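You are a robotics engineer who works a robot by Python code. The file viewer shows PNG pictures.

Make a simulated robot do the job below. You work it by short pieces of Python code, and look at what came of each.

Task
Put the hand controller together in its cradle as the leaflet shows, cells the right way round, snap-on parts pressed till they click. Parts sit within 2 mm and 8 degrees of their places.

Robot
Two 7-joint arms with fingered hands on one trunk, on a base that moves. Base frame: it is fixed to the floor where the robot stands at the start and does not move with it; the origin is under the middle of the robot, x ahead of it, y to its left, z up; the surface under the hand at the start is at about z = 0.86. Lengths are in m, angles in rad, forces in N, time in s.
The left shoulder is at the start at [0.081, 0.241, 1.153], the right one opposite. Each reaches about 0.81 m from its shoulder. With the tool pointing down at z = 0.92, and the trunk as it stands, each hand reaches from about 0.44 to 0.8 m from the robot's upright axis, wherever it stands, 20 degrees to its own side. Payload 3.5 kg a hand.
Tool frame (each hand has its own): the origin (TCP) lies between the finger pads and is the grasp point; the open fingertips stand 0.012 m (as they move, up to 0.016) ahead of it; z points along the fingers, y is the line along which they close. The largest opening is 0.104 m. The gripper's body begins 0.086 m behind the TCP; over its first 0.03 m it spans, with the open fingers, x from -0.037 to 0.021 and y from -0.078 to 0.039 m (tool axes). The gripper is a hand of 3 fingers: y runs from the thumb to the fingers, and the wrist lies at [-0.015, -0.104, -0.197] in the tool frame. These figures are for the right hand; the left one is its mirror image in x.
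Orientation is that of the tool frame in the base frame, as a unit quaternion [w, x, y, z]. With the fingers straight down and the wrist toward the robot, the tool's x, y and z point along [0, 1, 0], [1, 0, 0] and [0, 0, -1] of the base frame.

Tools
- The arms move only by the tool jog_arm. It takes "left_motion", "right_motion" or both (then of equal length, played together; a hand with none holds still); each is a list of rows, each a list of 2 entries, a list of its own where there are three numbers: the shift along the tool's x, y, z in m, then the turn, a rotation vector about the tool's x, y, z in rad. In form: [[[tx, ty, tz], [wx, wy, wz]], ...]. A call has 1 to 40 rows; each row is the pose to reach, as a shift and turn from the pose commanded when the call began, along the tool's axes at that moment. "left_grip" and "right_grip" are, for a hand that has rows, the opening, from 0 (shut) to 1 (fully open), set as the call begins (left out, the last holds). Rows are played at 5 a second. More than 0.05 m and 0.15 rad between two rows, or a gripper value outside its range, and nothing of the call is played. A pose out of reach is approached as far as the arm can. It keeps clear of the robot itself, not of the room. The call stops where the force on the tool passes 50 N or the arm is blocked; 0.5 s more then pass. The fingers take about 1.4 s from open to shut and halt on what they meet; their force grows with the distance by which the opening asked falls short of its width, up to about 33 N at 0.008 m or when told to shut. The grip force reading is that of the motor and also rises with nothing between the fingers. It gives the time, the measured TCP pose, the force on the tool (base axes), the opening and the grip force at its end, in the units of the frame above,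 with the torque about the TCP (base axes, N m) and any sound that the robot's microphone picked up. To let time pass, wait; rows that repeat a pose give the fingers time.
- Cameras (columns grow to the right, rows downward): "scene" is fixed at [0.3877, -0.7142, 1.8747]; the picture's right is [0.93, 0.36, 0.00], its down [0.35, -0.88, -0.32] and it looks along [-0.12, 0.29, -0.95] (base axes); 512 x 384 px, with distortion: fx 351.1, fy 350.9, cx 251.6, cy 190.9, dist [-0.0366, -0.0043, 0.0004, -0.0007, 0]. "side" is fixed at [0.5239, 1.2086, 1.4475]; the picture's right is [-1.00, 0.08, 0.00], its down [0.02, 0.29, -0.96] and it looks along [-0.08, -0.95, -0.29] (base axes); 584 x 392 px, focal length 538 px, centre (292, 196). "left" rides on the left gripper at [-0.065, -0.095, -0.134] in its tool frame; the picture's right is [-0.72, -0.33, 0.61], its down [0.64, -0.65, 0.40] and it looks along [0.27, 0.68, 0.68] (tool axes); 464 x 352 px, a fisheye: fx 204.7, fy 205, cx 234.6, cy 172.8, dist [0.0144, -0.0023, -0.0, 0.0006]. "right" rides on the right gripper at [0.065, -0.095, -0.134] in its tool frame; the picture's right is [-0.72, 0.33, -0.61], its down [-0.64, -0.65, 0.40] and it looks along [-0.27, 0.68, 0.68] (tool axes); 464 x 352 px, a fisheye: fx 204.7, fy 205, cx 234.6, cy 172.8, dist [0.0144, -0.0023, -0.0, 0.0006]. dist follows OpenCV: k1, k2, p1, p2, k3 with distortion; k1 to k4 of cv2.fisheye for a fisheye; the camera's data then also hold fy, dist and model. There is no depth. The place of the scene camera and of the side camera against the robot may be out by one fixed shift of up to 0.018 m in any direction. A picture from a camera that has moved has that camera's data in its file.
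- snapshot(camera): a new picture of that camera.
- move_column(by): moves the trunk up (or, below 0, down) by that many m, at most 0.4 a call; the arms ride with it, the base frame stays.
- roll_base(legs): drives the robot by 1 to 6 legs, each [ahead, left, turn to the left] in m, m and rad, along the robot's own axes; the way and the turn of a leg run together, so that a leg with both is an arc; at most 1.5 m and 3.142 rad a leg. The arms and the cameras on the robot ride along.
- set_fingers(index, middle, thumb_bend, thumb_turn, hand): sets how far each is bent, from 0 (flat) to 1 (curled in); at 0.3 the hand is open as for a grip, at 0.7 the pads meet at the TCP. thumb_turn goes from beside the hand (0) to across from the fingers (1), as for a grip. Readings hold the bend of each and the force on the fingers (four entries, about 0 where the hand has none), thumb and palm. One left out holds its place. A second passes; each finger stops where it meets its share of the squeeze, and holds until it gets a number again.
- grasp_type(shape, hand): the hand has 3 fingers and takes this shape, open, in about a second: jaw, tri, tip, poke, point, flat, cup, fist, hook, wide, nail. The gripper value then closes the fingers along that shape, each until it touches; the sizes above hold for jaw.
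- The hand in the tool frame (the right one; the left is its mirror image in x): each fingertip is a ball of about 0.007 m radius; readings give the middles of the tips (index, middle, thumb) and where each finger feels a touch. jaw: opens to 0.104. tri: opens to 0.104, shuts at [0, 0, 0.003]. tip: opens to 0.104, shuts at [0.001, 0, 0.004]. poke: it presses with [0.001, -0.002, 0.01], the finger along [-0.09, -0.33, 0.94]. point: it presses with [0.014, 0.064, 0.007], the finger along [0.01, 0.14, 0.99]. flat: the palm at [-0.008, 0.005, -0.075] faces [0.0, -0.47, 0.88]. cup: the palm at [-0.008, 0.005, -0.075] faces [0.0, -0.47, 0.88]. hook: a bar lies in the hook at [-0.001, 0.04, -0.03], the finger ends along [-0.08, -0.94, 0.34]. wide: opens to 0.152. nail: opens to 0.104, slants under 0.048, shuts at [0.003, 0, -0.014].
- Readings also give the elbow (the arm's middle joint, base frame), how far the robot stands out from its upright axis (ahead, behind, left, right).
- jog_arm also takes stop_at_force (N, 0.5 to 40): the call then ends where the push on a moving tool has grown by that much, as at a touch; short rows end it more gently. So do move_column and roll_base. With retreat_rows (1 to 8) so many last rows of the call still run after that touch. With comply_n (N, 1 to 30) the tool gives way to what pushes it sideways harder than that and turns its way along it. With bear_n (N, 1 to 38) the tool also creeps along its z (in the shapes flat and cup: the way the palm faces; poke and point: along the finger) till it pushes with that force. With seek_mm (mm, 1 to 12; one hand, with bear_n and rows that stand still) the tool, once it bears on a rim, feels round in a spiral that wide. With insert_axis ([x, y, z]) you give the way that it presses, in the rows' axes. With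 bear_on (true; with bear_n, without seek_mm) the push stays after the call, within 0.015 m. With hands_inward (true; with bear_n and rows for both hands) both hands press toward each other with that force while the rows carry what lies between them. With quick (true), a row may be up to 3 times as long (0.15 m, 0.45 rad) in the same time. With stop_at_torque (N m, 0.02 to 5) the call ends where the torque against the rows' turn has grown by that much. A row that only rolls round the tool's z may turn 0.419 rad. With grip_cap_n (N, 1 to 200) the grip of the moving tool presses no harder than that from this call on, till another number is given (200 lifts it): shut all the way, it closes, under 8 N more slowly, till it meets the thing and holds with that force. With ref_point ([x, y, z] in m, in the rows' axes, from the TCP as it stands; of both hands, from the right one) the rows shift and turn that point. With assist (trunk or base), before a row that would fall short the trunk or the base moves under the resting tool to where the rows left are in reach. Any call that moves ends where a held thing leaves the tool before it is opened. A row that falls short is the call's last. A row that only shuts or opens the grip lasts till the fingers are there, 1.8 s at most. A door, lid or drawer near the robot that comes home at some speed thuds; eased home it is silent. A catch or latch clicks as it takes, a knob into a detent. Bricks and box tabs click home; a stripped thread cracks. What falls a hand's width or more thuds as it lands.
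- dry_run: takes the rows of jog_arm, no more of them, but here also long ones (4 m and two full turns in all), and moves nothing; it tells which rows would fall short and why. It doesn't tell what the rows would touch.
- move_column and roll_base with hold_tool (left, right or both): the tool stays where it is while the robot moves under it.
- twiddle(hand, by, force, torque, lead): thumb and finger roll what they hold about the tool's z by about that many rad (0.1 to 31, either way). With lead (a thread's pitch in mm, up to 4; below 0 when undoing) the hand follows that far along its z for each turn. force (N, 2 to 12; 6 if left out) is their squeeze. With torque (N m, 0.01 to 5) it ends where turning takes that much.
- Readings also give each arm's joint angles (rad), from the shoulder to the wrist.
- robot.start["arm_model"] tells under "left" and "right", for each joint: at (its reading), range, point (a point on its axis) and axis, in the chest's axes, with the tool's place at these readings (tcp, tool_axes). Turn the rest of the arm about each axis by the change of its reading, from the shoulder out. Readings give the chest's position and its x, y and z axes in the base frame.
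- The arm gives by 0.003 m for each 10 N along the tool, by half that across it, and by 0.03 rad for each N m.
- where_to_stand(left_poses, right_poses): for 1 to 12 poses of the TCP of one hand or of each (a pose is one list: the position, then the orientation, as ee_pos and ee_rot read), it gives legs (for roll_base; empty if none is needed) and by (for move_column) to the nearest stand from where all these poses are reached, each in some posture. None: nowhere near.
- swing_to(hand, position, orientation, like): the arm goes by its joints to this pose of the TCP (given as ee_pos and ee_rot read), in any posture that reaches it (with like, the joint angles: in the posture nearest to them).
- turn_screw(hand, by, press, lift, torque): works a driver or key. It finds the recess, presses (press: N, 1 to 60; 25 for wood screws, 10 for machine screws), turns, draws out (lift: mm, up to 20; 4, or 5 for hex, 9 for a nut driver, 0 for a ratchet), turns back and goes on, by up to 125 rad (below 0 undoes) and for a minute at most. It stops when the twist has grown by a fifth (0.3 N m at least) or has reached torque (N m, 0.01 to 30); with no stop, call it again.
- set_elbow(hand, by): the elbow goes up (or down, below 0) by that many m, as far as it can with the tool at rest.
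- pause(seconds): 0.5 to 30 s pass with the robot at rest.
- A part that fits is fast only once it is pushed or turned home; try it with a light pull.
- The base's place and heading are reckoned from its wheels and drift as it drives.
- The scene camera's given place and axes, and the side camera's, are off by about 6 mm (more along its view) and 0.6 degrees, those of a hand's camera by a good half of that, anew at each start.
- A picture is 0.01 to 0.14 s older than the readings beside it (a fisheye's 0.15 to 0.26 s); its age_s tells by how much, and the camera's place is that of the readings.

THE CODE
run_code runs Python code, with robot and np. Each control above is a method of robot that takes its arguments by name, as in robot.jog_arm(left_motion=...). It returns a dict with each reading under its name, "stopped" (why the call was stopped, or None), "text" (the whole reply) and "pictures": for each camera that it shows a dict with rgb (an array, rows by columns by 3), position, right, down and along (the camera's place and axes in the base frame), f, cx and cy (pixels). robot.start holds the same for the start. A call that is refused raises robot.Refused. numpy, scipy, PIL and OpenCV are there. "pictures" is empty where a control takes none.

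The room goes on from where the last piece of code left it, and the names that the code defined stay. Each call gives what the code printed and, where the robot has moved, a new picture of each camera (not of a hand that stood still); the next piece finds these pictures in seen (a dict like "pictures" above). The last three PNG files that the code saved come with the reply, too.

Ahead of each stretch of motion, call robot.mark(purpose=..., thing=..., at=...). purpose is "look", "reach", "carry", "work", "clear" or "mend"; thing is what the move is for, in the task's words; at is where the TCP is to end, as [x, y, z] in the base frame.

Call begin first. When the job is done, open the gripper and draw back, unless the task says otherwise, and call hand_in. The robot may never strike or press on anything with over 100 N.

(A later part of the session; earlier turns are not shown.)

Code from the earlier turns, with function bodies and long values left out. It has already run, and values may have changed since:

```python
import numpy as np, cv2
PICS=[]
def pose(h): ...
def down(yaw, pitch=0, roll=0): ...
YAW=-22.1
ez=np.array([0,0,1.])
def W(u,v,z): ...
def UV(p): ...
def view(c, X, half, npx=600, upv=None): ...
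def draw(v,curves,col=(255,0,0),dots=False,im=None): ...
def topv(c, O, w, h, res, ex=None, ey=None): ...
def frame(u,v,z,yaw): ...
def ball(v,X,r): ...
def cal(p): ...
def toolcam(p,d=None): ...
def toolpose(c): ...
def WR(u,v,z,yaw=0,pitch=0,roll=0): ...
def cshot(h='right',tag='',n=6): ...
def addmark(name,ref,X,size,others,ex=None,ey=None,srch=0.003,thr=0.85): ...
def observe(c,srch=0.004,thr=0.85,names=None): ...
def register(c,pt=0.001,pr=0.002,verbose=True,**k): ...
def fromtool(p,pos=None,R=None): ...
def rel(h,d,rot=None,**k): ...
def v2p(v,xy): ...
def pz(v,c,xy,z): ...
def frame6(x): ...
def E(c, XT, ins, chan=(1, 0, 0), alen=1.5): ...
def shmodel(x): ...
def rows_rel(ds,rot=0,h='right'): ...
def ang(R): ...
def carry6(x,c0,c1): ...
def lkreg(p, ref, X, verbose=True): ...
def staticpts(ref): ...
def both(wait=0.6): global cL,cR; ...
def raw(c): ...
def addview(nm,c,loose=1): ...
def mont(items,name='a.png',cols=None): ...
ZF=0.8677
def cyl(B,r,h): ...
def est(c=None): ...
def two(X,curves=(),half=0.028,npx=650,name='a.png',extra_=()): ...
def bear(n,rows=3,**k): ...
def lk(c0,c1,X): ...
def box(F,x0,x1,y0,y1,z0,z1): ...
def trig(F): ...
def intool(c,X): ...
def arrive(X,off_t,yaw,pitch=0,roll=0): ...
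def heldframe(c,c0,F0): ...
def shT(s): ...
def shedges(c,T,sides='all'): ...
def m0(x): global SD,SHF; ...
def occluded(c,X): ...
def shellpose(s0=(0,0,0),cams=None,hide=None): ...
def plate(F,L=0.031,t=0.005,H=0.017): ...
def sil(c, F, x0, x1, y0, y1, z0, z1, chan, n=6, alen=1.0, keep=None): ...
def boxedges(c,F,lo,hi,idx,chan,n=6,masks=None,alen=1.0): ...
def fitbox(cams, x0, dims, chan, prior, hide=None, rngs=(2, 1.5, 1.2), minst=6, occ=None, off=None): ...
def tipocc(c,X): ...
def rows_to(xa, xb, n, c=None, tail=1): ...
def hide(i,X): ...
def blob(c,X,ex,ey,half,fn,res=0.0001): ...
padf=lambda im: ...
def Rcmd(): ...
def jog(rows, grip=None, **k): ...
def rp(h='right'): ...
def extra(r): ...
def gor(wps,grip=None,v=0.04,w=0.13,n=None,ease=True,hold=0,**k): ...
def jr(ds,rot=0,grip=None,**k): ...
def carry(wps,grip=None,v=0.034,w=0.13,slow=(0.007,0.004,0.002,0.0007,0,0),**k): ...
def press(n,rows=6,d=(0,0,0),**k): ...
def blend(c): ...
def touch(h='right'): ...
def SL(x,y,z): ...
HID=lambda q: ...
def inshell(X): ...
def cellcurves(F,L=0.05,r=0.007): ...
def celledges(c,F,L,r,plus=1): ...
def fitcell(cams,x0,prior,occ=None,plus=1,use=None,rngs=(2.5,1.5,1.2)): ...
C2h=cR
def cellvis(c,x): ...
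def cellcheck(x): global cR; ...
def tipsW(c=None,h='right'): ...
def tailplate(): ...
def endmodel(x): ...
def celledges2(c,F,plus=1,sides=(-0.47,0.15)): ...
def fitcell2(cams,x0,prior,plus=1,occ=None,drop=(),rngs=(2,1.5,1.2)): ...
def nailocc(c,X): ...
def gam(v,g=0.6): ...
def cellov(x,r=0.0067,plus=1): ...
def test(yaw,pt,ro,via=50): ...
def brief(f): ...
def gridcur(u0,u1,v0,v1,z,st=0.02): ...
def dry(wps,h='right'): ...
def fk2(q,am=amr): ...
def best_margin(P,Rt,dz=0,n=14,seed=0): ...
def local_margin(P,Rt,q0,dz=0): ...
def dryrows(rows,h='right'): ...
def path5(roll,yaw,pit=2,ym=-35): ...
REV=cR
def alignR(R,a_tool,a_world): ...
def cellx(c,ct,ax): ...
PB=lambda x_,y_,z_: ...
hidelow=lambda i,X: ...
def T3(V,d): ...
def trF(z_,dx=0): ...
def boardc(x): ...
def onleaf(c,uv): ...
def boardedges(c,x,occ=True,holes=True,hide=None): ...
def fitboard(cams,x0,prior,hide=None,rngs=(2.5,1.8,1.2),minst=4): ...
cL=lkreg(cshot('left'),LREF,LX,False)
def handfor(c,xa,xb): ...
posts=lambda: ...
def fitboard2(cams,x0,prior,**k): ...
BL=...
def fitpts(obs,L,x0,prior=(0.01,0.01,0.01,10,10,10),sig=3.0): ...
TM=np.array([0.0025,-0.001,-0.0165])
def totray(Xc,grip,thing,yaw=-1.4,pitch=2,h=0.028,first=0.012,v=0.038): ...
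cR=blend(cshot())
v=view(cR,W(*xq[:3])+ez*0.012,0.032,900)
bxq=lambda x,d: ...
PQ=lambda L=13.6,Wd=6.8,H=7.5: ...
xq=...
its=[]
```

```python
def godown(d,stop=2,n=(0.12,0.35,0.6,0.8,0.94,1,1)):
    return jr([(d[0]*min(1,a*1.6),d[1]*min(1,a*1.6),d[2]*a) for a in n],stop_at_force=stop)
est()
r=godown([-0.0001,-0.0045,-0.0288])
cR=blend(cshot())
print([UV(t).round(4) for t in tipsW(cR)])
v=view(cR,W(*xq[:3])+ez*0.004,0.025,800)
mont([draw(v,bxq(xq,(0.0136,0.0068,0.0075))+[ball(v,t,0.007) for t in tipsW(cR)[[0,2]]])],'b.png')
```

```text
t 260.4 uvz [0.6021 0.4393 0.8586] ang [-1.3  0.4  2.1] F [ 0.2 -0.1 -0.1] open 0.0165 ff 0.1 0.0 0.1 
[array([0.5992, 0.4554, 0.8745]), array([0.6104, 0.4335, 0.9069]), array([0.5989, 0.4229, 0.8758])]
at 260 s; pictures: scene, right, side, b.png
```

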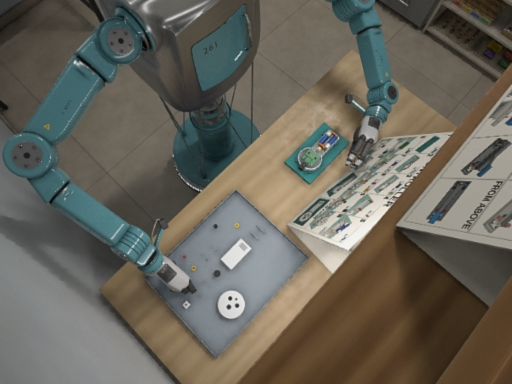

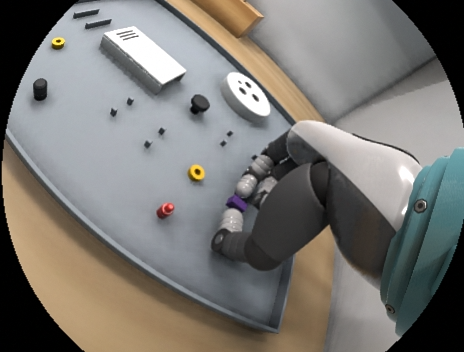

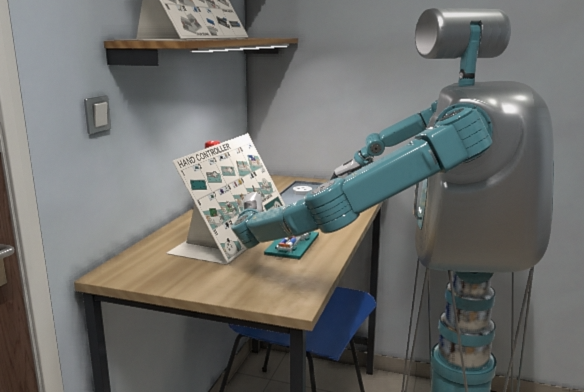

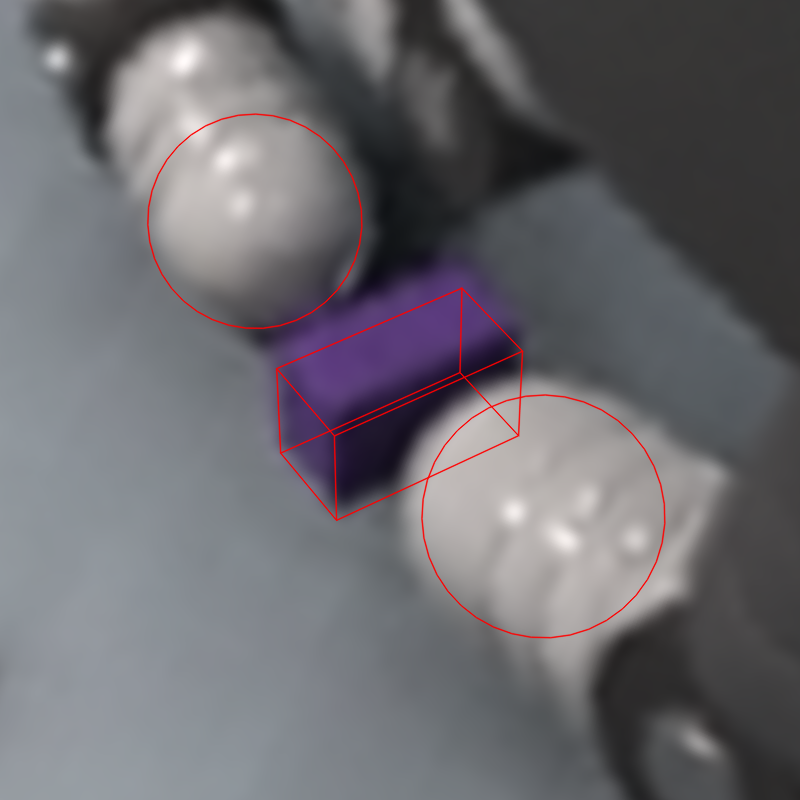

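```python
r=jr([(0.0004,0.0003,0.0003)],grip=0,grip_cap_n=5)
touch()
robot.mark(purpose='carry',thing='purple block',at=[float(a) for a in SL(10.8,-15.3,7)])
r=jr([(0,0,d) for d in (0.002,0.007,0.013,0.017,0.018)])
touch()
cR=blend(cshot())
print([UV(t).round(4) for t in tipsW(cR)])
tm=tipsW(cR)[[0,2]].mean(0)
xq2=np.r_[UV(tm-ez*0.0082),-1.3,0,0]
v=view(cR,tm-ez*0.003,0.02,800)
mont([draw(v,bxq(xq2,(0.0136,0.0068,0.0075))+[ball(v,t,0.007) for t in tipsW(cR)[[0,2]]])],'b.png')
```

```text
t 261.6 uvz [0.6034 0.4421 0.858 ] ang [-1.3  0.4  2.1] F [-0.8  1.3 -0.4] open 0.0053 ff 1.7 0.1 1.8 
   touch [[0.0041, 0.0021, -0.0156], None, [0.0034, -0.0057, -0.0162]] tips [0.0041, 0.0085, -0.0142] [0.0034, -0.0121, -0.0166] 
t 263.0 uvz [0.6039 0.4406 0.8772] ang [-1.3  0.4  2.1] F [-0.8 -0.2  0.8] open 0.0044 ff 3.4 0.0 3.5 
   touch [[0.0031, 0.0021, -0.0125], None, [0.0023, -0.0051, -0.0137]] tips [0.0041, 0.0085, -0.0142] [0.0026, -0.011, -0.0159] 
[array([0.5995, 0.4484, 0.8937]), array([0.6101, 0.4354, 0.9352]), array([0.6005, 0.4289, 0.8947])]
at 263 s; pictures: scene, right, side, b.png
```

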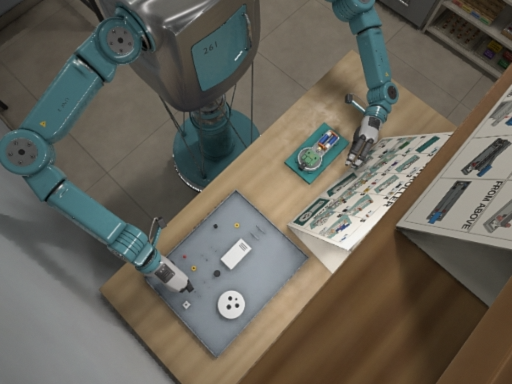

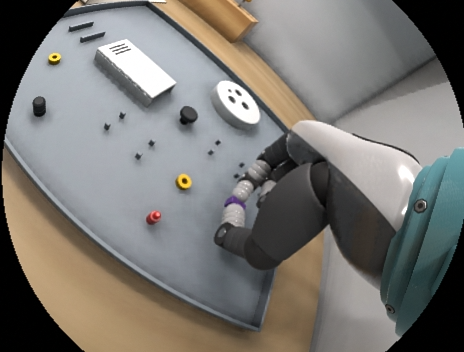

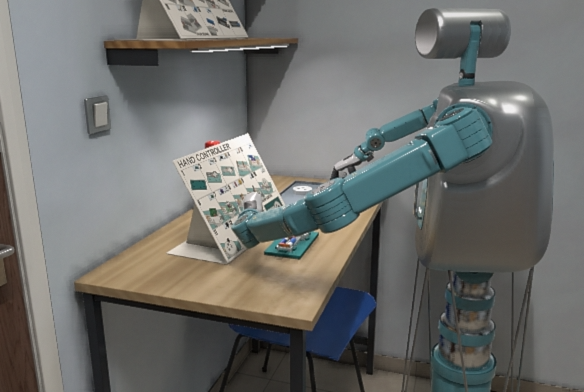

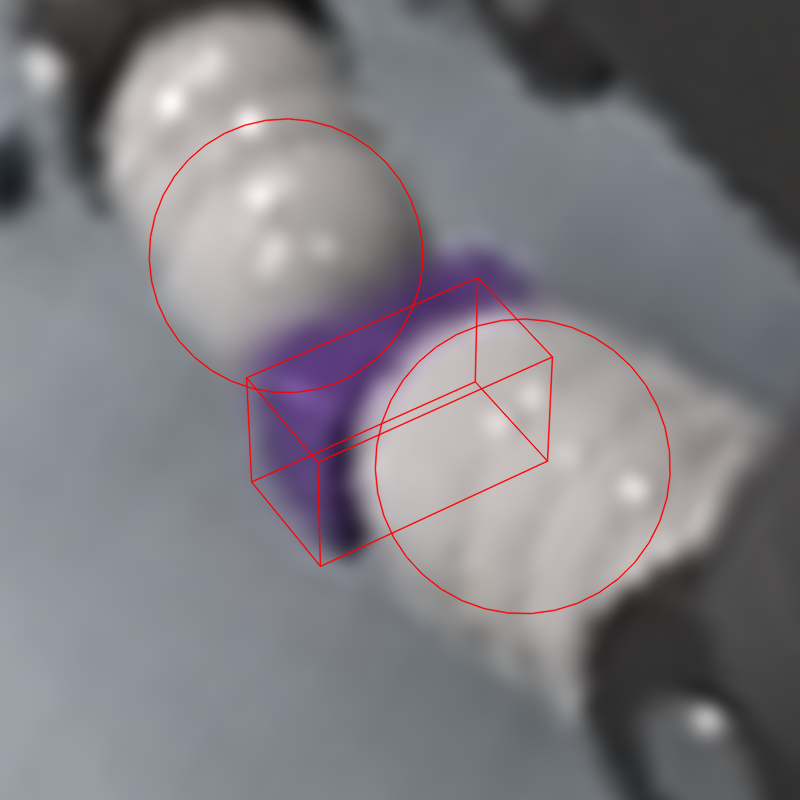

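```python
def tohead(Xt,off,yaw=-1.3,pitch=2,roll=0,v=0.034,first=0.012,zt=0.914,**k):
    p0,R0=pose('right')
    pa,Ra=arrive(Xt,off,yaw,pitch,roll);u0=UV(p0);ua=UV(pa)
    zt=max(zt,ua[2]+0.016)
    wps=[(W(u0[0]-0.012,u0[1],max(u0[2]+first,zt-0.012)),R0),(W(0.28,min(0.478,(u0[1]+ua[1])/2),zt),down(YAW+(ang(R0)[0]+yaw)/2,pitch,0)),(W(ua[0]+0.03,ua[1],zt),Ra),(pa,Ra)]
    return carry(wps,v=v,**k)
xbd=np.r_[UV(SL(-1.3,0,16.6)),-1.3,0,0];FB=frame6(xbd)
est()
offq=intool(cR,W(*xq2[:3])+W(0.0008,0,0))
r=tohead(FB(0.0129,-0.0153,0.008),offq)
touch()
both(0)
p,R=toolpose(cR);xq3=np.r_[UV(p+R@offq),ang(R)[0],0,0]
def frames(F):
    return [box(F,0.0045,0.0214,-0.0207,-0.0099,0,0.0012)[0],box(F,0.0019,0.0204,-0.0092,0.0092,0,0.0012)[0]]
va=view(cR,FB(0.008,-0.010,0.006),0.026,980);vb=view(cL,FB(0.008,-0.010,0.006),0.026,980)
mont([draw(gam(v_,0.7),bxq(xq3,(0.0136,0.0068,0.0075))+frames(FB)) for v_ in (va,vb)],'b.png')
```

```text
t 267.9 uvz [0.1063 0.4553 0.8884] ang [-1.6 -0.1  2.1] F [ 0.3 -0.6 -0.2] open 0.0039 ff 4.2 0.1 4.3 
   touch [[0.0033, 0.0024, -0.0132], None, [0.0028, -0.0046, -0.0137]] tips [0.0045, 0.0066, -0.0139] [0.0026, -0.011, -0.0159] 
reg n 53 rms px 0.10 d [ 0.8 -1.2  1.4 -0.   0.5 -1. ] tcp [0.1066 0.4569 0.8892]
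   reg ang [-1.52 -0.11  2.11] cam [0.1063 0.4549 0.8891]
at 268 s; pictures: scene, right, side, b.png
```

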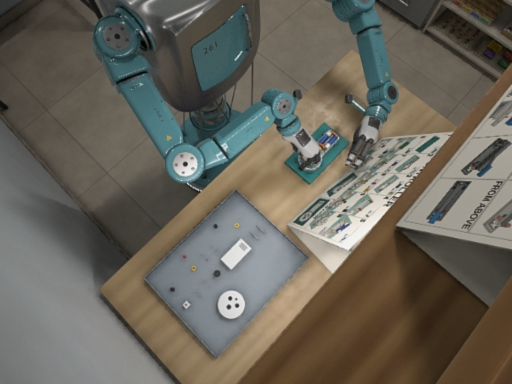

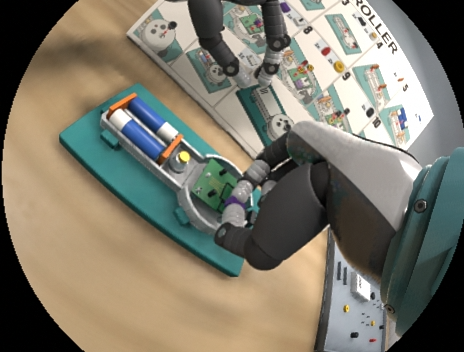

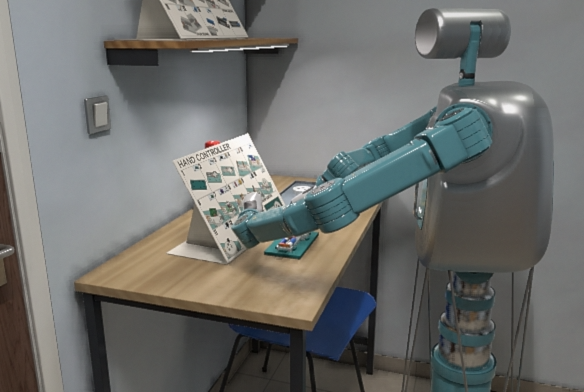

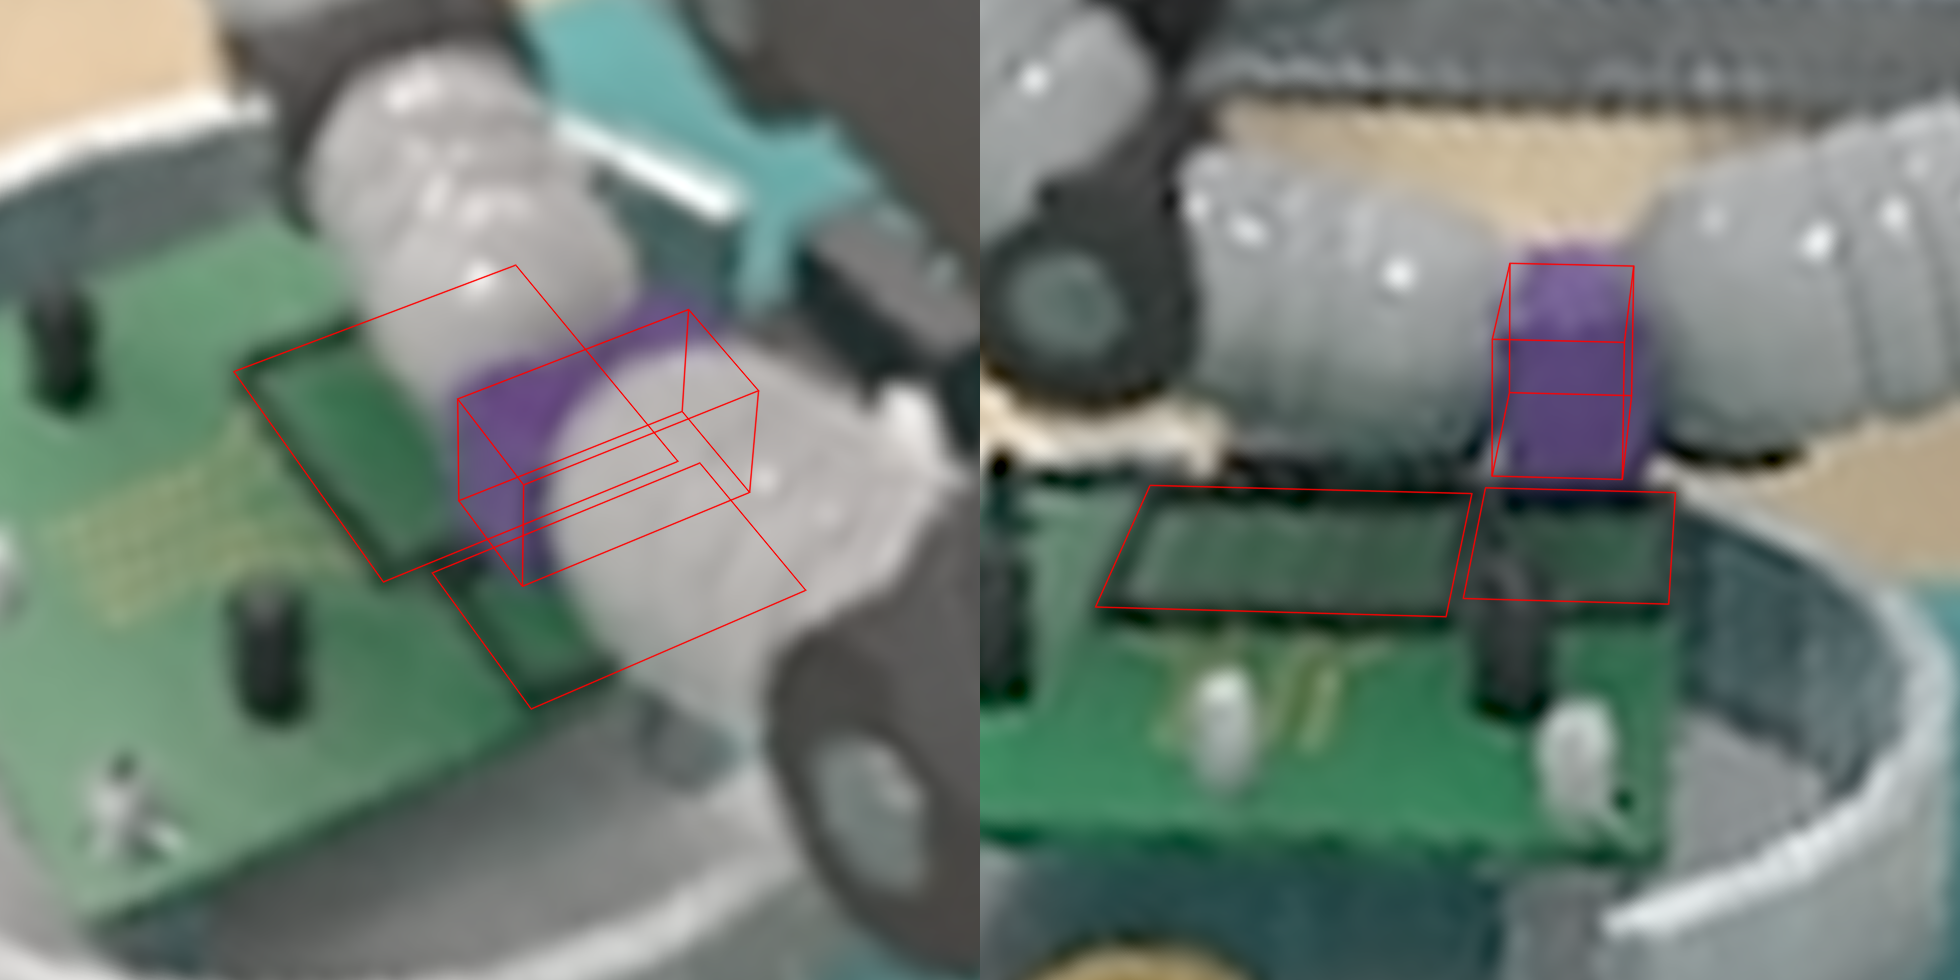

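```python
Xc=W(*xq3[:3])+ez*0.001
va=view(cR,Xc,0.015,900);vb=view(cL,Xc,0.015,900)
def chan(v,w,lo,hi):
    a=v['rgb']@np.array(w);return np.repeat(np.clip((a-lo)/(hi-lo)*255,0,255)[...,None],3,2)
mont([gam(va,0.6),gam(vb,0.6),chan(va,(0.5,-1,0.5),-20,60),chan(vb,(0.5,-1,0.5),-20,60)],'b.png',cols=2)
```

```text
at 268 s; pictures: b.png
```

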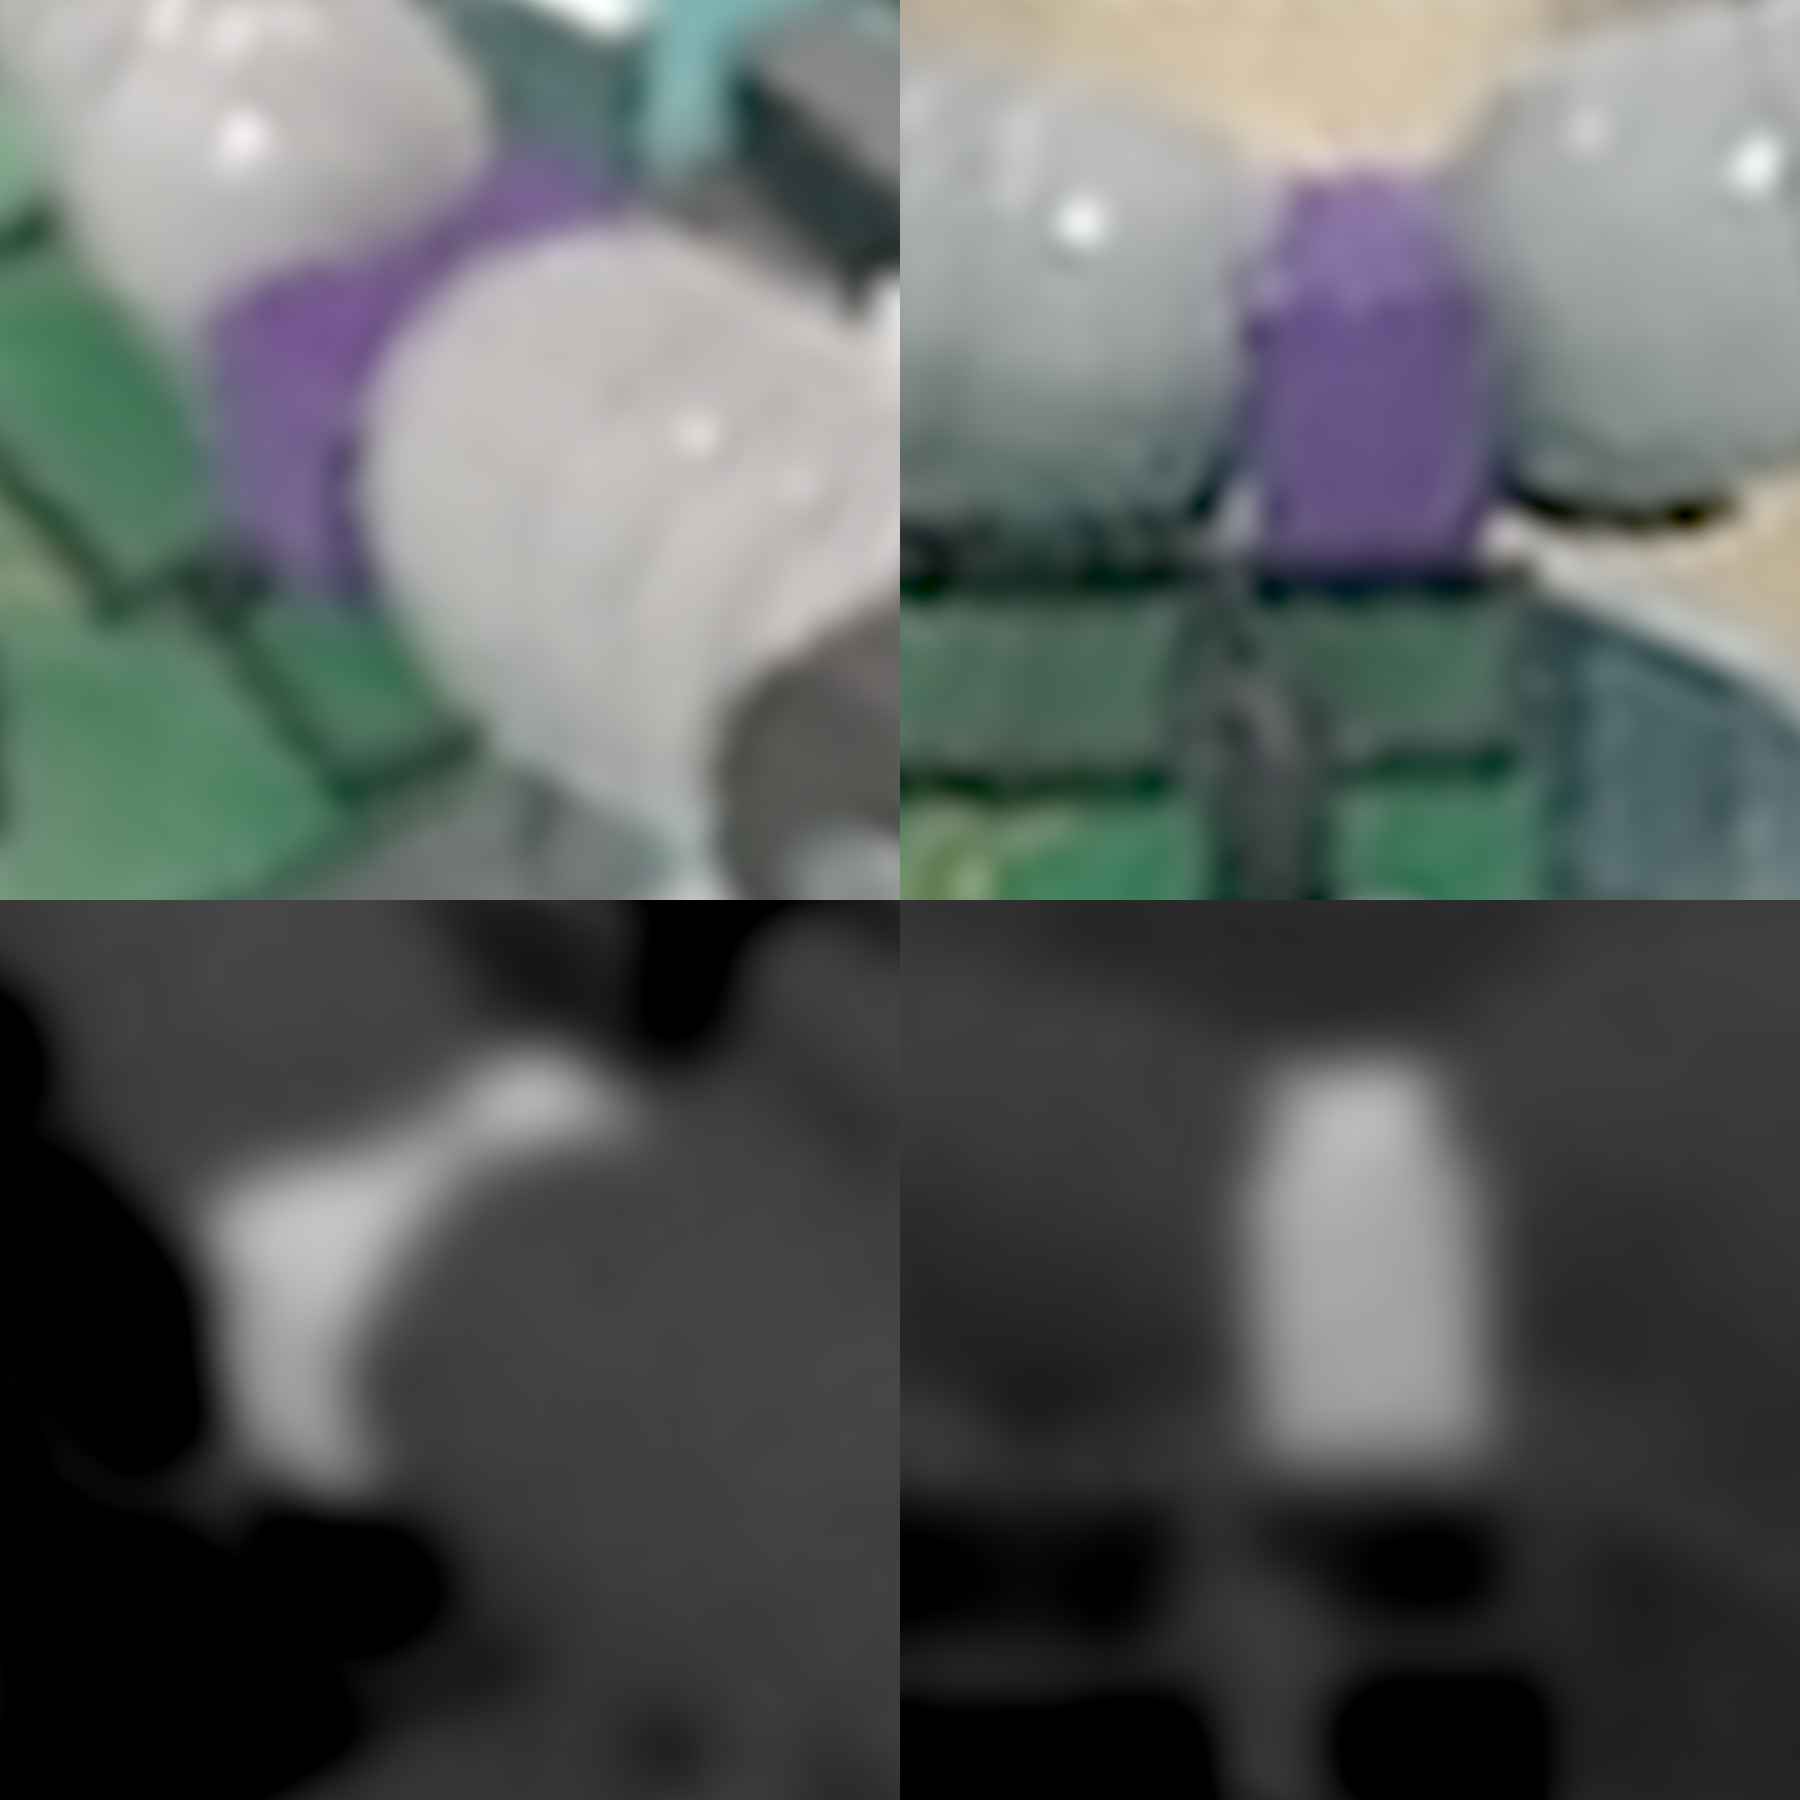

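```python
DQ=(14.0,7.6,8.8)
oR={'tFL':(196,305),'tFR':(538,138),'bFL':(222,535),'bNL':(352,620)}
oL={'tFL':(1243-900,300),'tNL':(1474-900,297),'bFL':(1261-900,570),'bNL':(1490-900,566),'tFR':(1265-900,165)}
xq4=fitpts([(va,oR),(vb,oL)],PQ(*DQ),xq3,prior=(0.003,0.003,0.003,4,5,5),sig=6)
BL.update({'sNL':(4.9,-20.3,0.8),'sFL':(4.9,-10.4,0.8),'sNR':(21.0,-20.3,0.8),'bNLc':(2.3,-8.8,0.8)})
xbd=fitpts([(va,{'sNL':(350,792),'bNLc':(115,607),'sFL':(205,597)}),(vb,{'sNL':(1528-900,766),'sNR':(1530-900,580),'bNLc':(1180-900,786)})],BL,xbd,prior=(0.001,0.001,0.0003,0.7,0.1,0.1),sig=6)
FB=frame6(xbd)
inb=lambda X:FB.R.T@(X-FB.O)*1000
print('block in board',inb(W(*xq4[:3])).round(2),xq4[3:].round(1),[inb(t).round(1) for t in tipsW(cR)[[0,2]]])
mont([draw(gam(v_,0.7),bxq(xq4,np.array(DQ)/1000)+frames(FB)) for v_ in (va,vb)],'b.png')
```

```text
pts fit [ 0.1039  0.4542  0.8981  0.9787 -2.6652 -3.0846] res [-1, 19, 13, 3, 1, -21, -4, 27, -3, 8, 5, -1, -4, -6, 2, -14, -17, 0]
pts fit [ 0.0921  0.4698  0.8904 -1.5301 -0.0049 -0.0029] res [3, 13, 1, 9, 0, 19, -10, -12, -1, 2, -21, -9]
block in board [ 12.2  -15.27   7.71] [ 1.  -2.7 -3.1] [array([10.4, -6.6, 15. ]), array([ 12.3, -24.2,  16.3])]
at 268 s; pictures: b.png
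```

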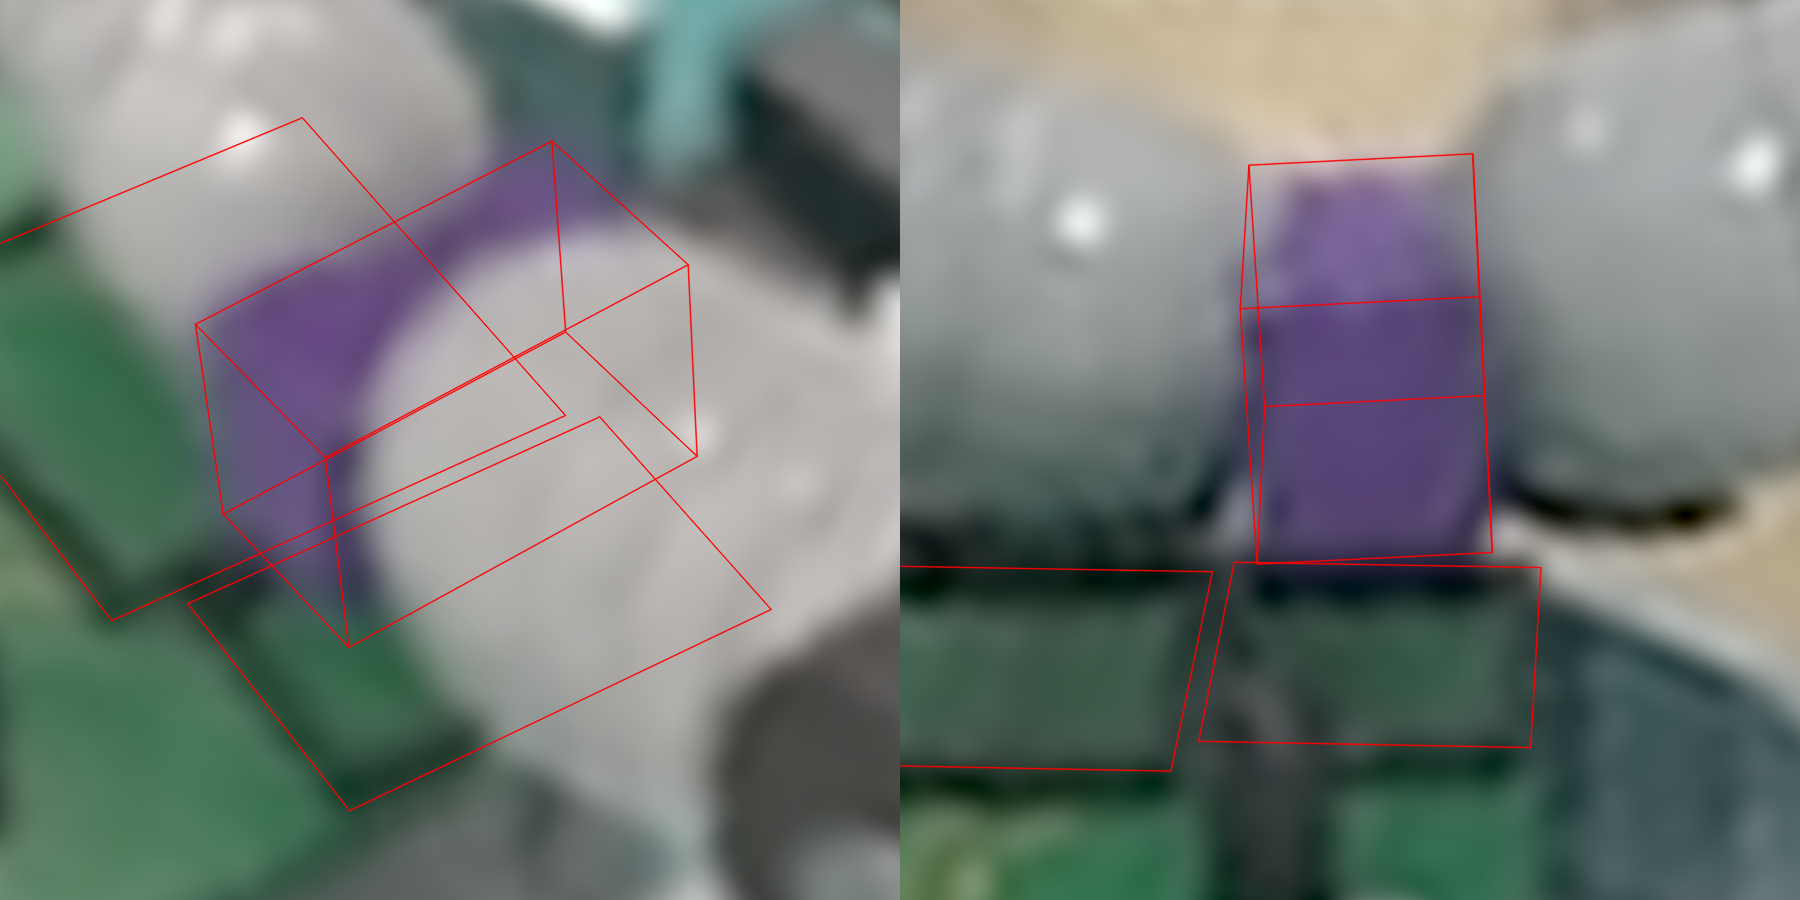

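```python
est();cprev=cR
xg=np.r_[UV(FB(0.01295,-0.0153,0.0024)),-1.0,-0.8,-0.5]
r=jog(rows_to(xq4,xg,4,tail=2))
both(0)
xq5=heldframe(cR,cprev,frame6(xq4));print(inb(W(*xq5[:3])).round(2),xq5[3:].round(1))
Xc=FB(0.011,-0.014,0.004)
va=view(cR,Xc,0.016,900);vb=view(cL,Xc,0.016,900)
mont([gam(va,0.6),gam(vb,0.6)]+[draw(gam(v_,0.7),bxq(xq5,np.array(DQ)/1000)+frames(FB)) for v_ in (va,vb)],'b.png',cols=2)
```

```text
t 269.2 uvz [0.1059 0.4568 0.8829] ang [-3.6 -1.7  4.5] F [-0.3  1.1  1. ] open 0.0038 ff 4.0 0.0 5.4 
reg n 52 rms px 0.31 d [-0.3 -0.2  0.3  0.1 -0.5 -0.8] tcp [0.1073 0.4573 0.8837]
   reg ang [-3.59 -1.78  4.41] cam [0.1076 0.457  0.884 ]
[ 13.02 -15.08   2.14] [-0.9 -0.8 -0.9]
at 269 s; pictures: scene, right, side, b.png
```

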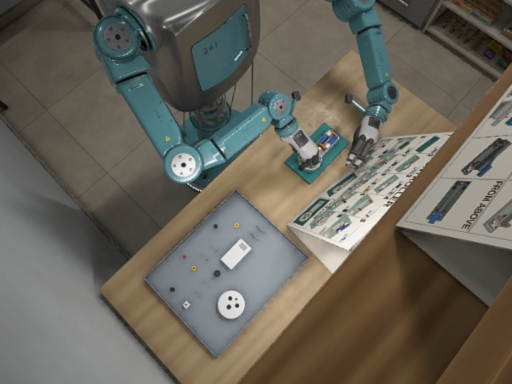

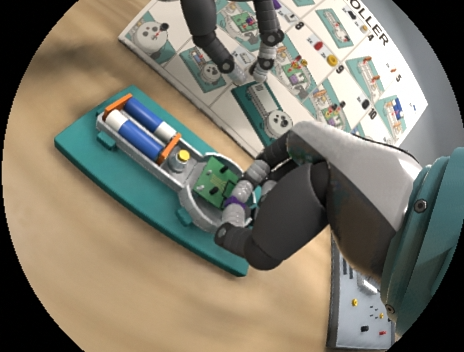

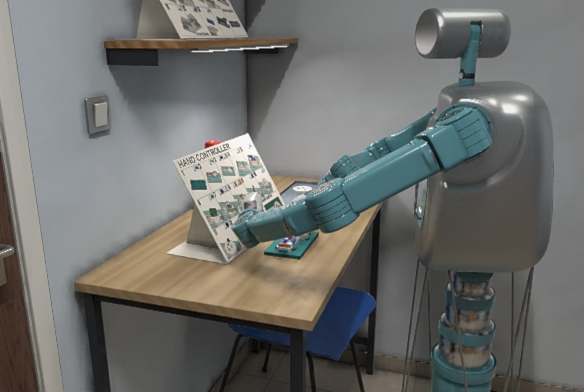

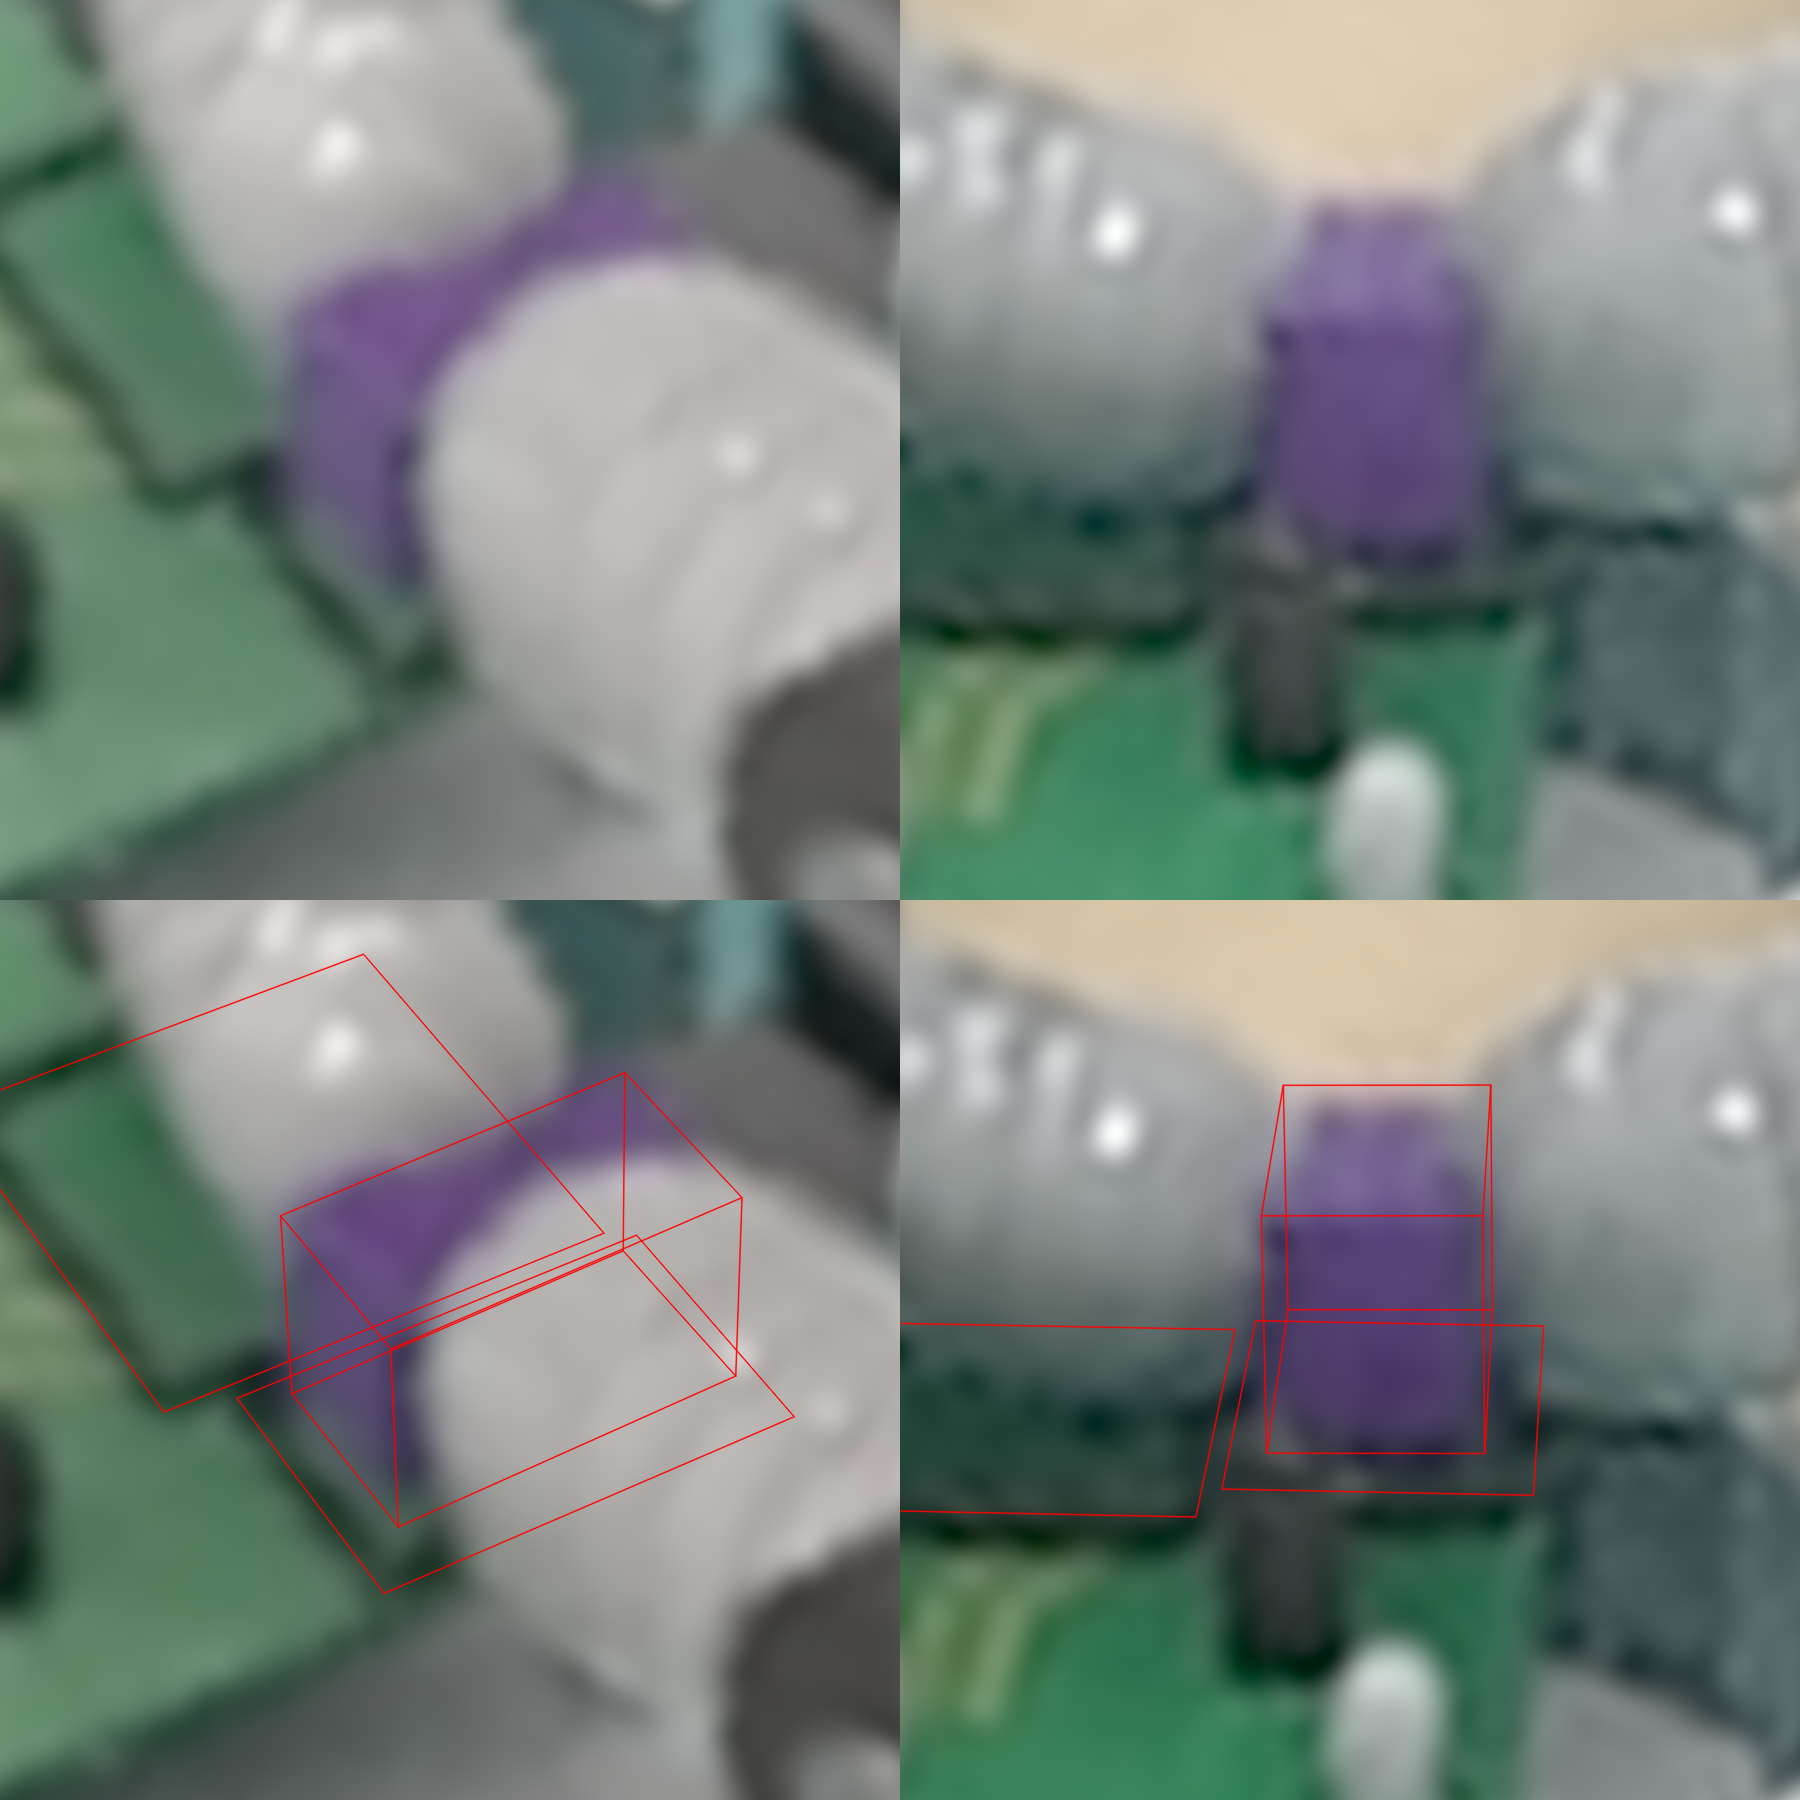

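```python
cprev=cR
r=press(2.5,rows=5)
touch()
both(0)
xq6=heldframe(cR,cprev,frame6(xq5));print(inb(W(*xq6[:3])).round(2),xq6[3:].round(1))
va=view(cR,Xc,0.016,900);vb=view(cL,Xc,0.016,900)
mont([draw(gam(v_,0.7),bxq(xq6,np.array(DQ)/1000)+frames(FB)) for v_ in (va,vb)],'b.png',cols=2)
```

```text
t 270.4 uvz [0.106  0.4567 0.8829] ang [-3.6 -1.7  4.5] F [0.4 0.5 2.9] open 0.0038 ff 4.1 0.1 6.1 
   touch [[0.0033, 0.0018, -0.0131], None, [0.0023, -0.0067, -0.0122]] tips [0.0045, 0.0066, -0.0139] [0.0027, -0.0121, -0.0162] 
reg n 52 rms px 0.31 d [-0.2 -0.4  0.3  0.1 -0.1 -0.7] tcp [0.1074 0.4574 0.8838]
   reg ang [-3.59 -1.72  4.39] cam [0.1077 0.4569 0.8839]
[ 13.13 -14.99   2.23] [-0.9 -0.9 -0.9]
at 270 s; pictures: scene, side, b.png
```

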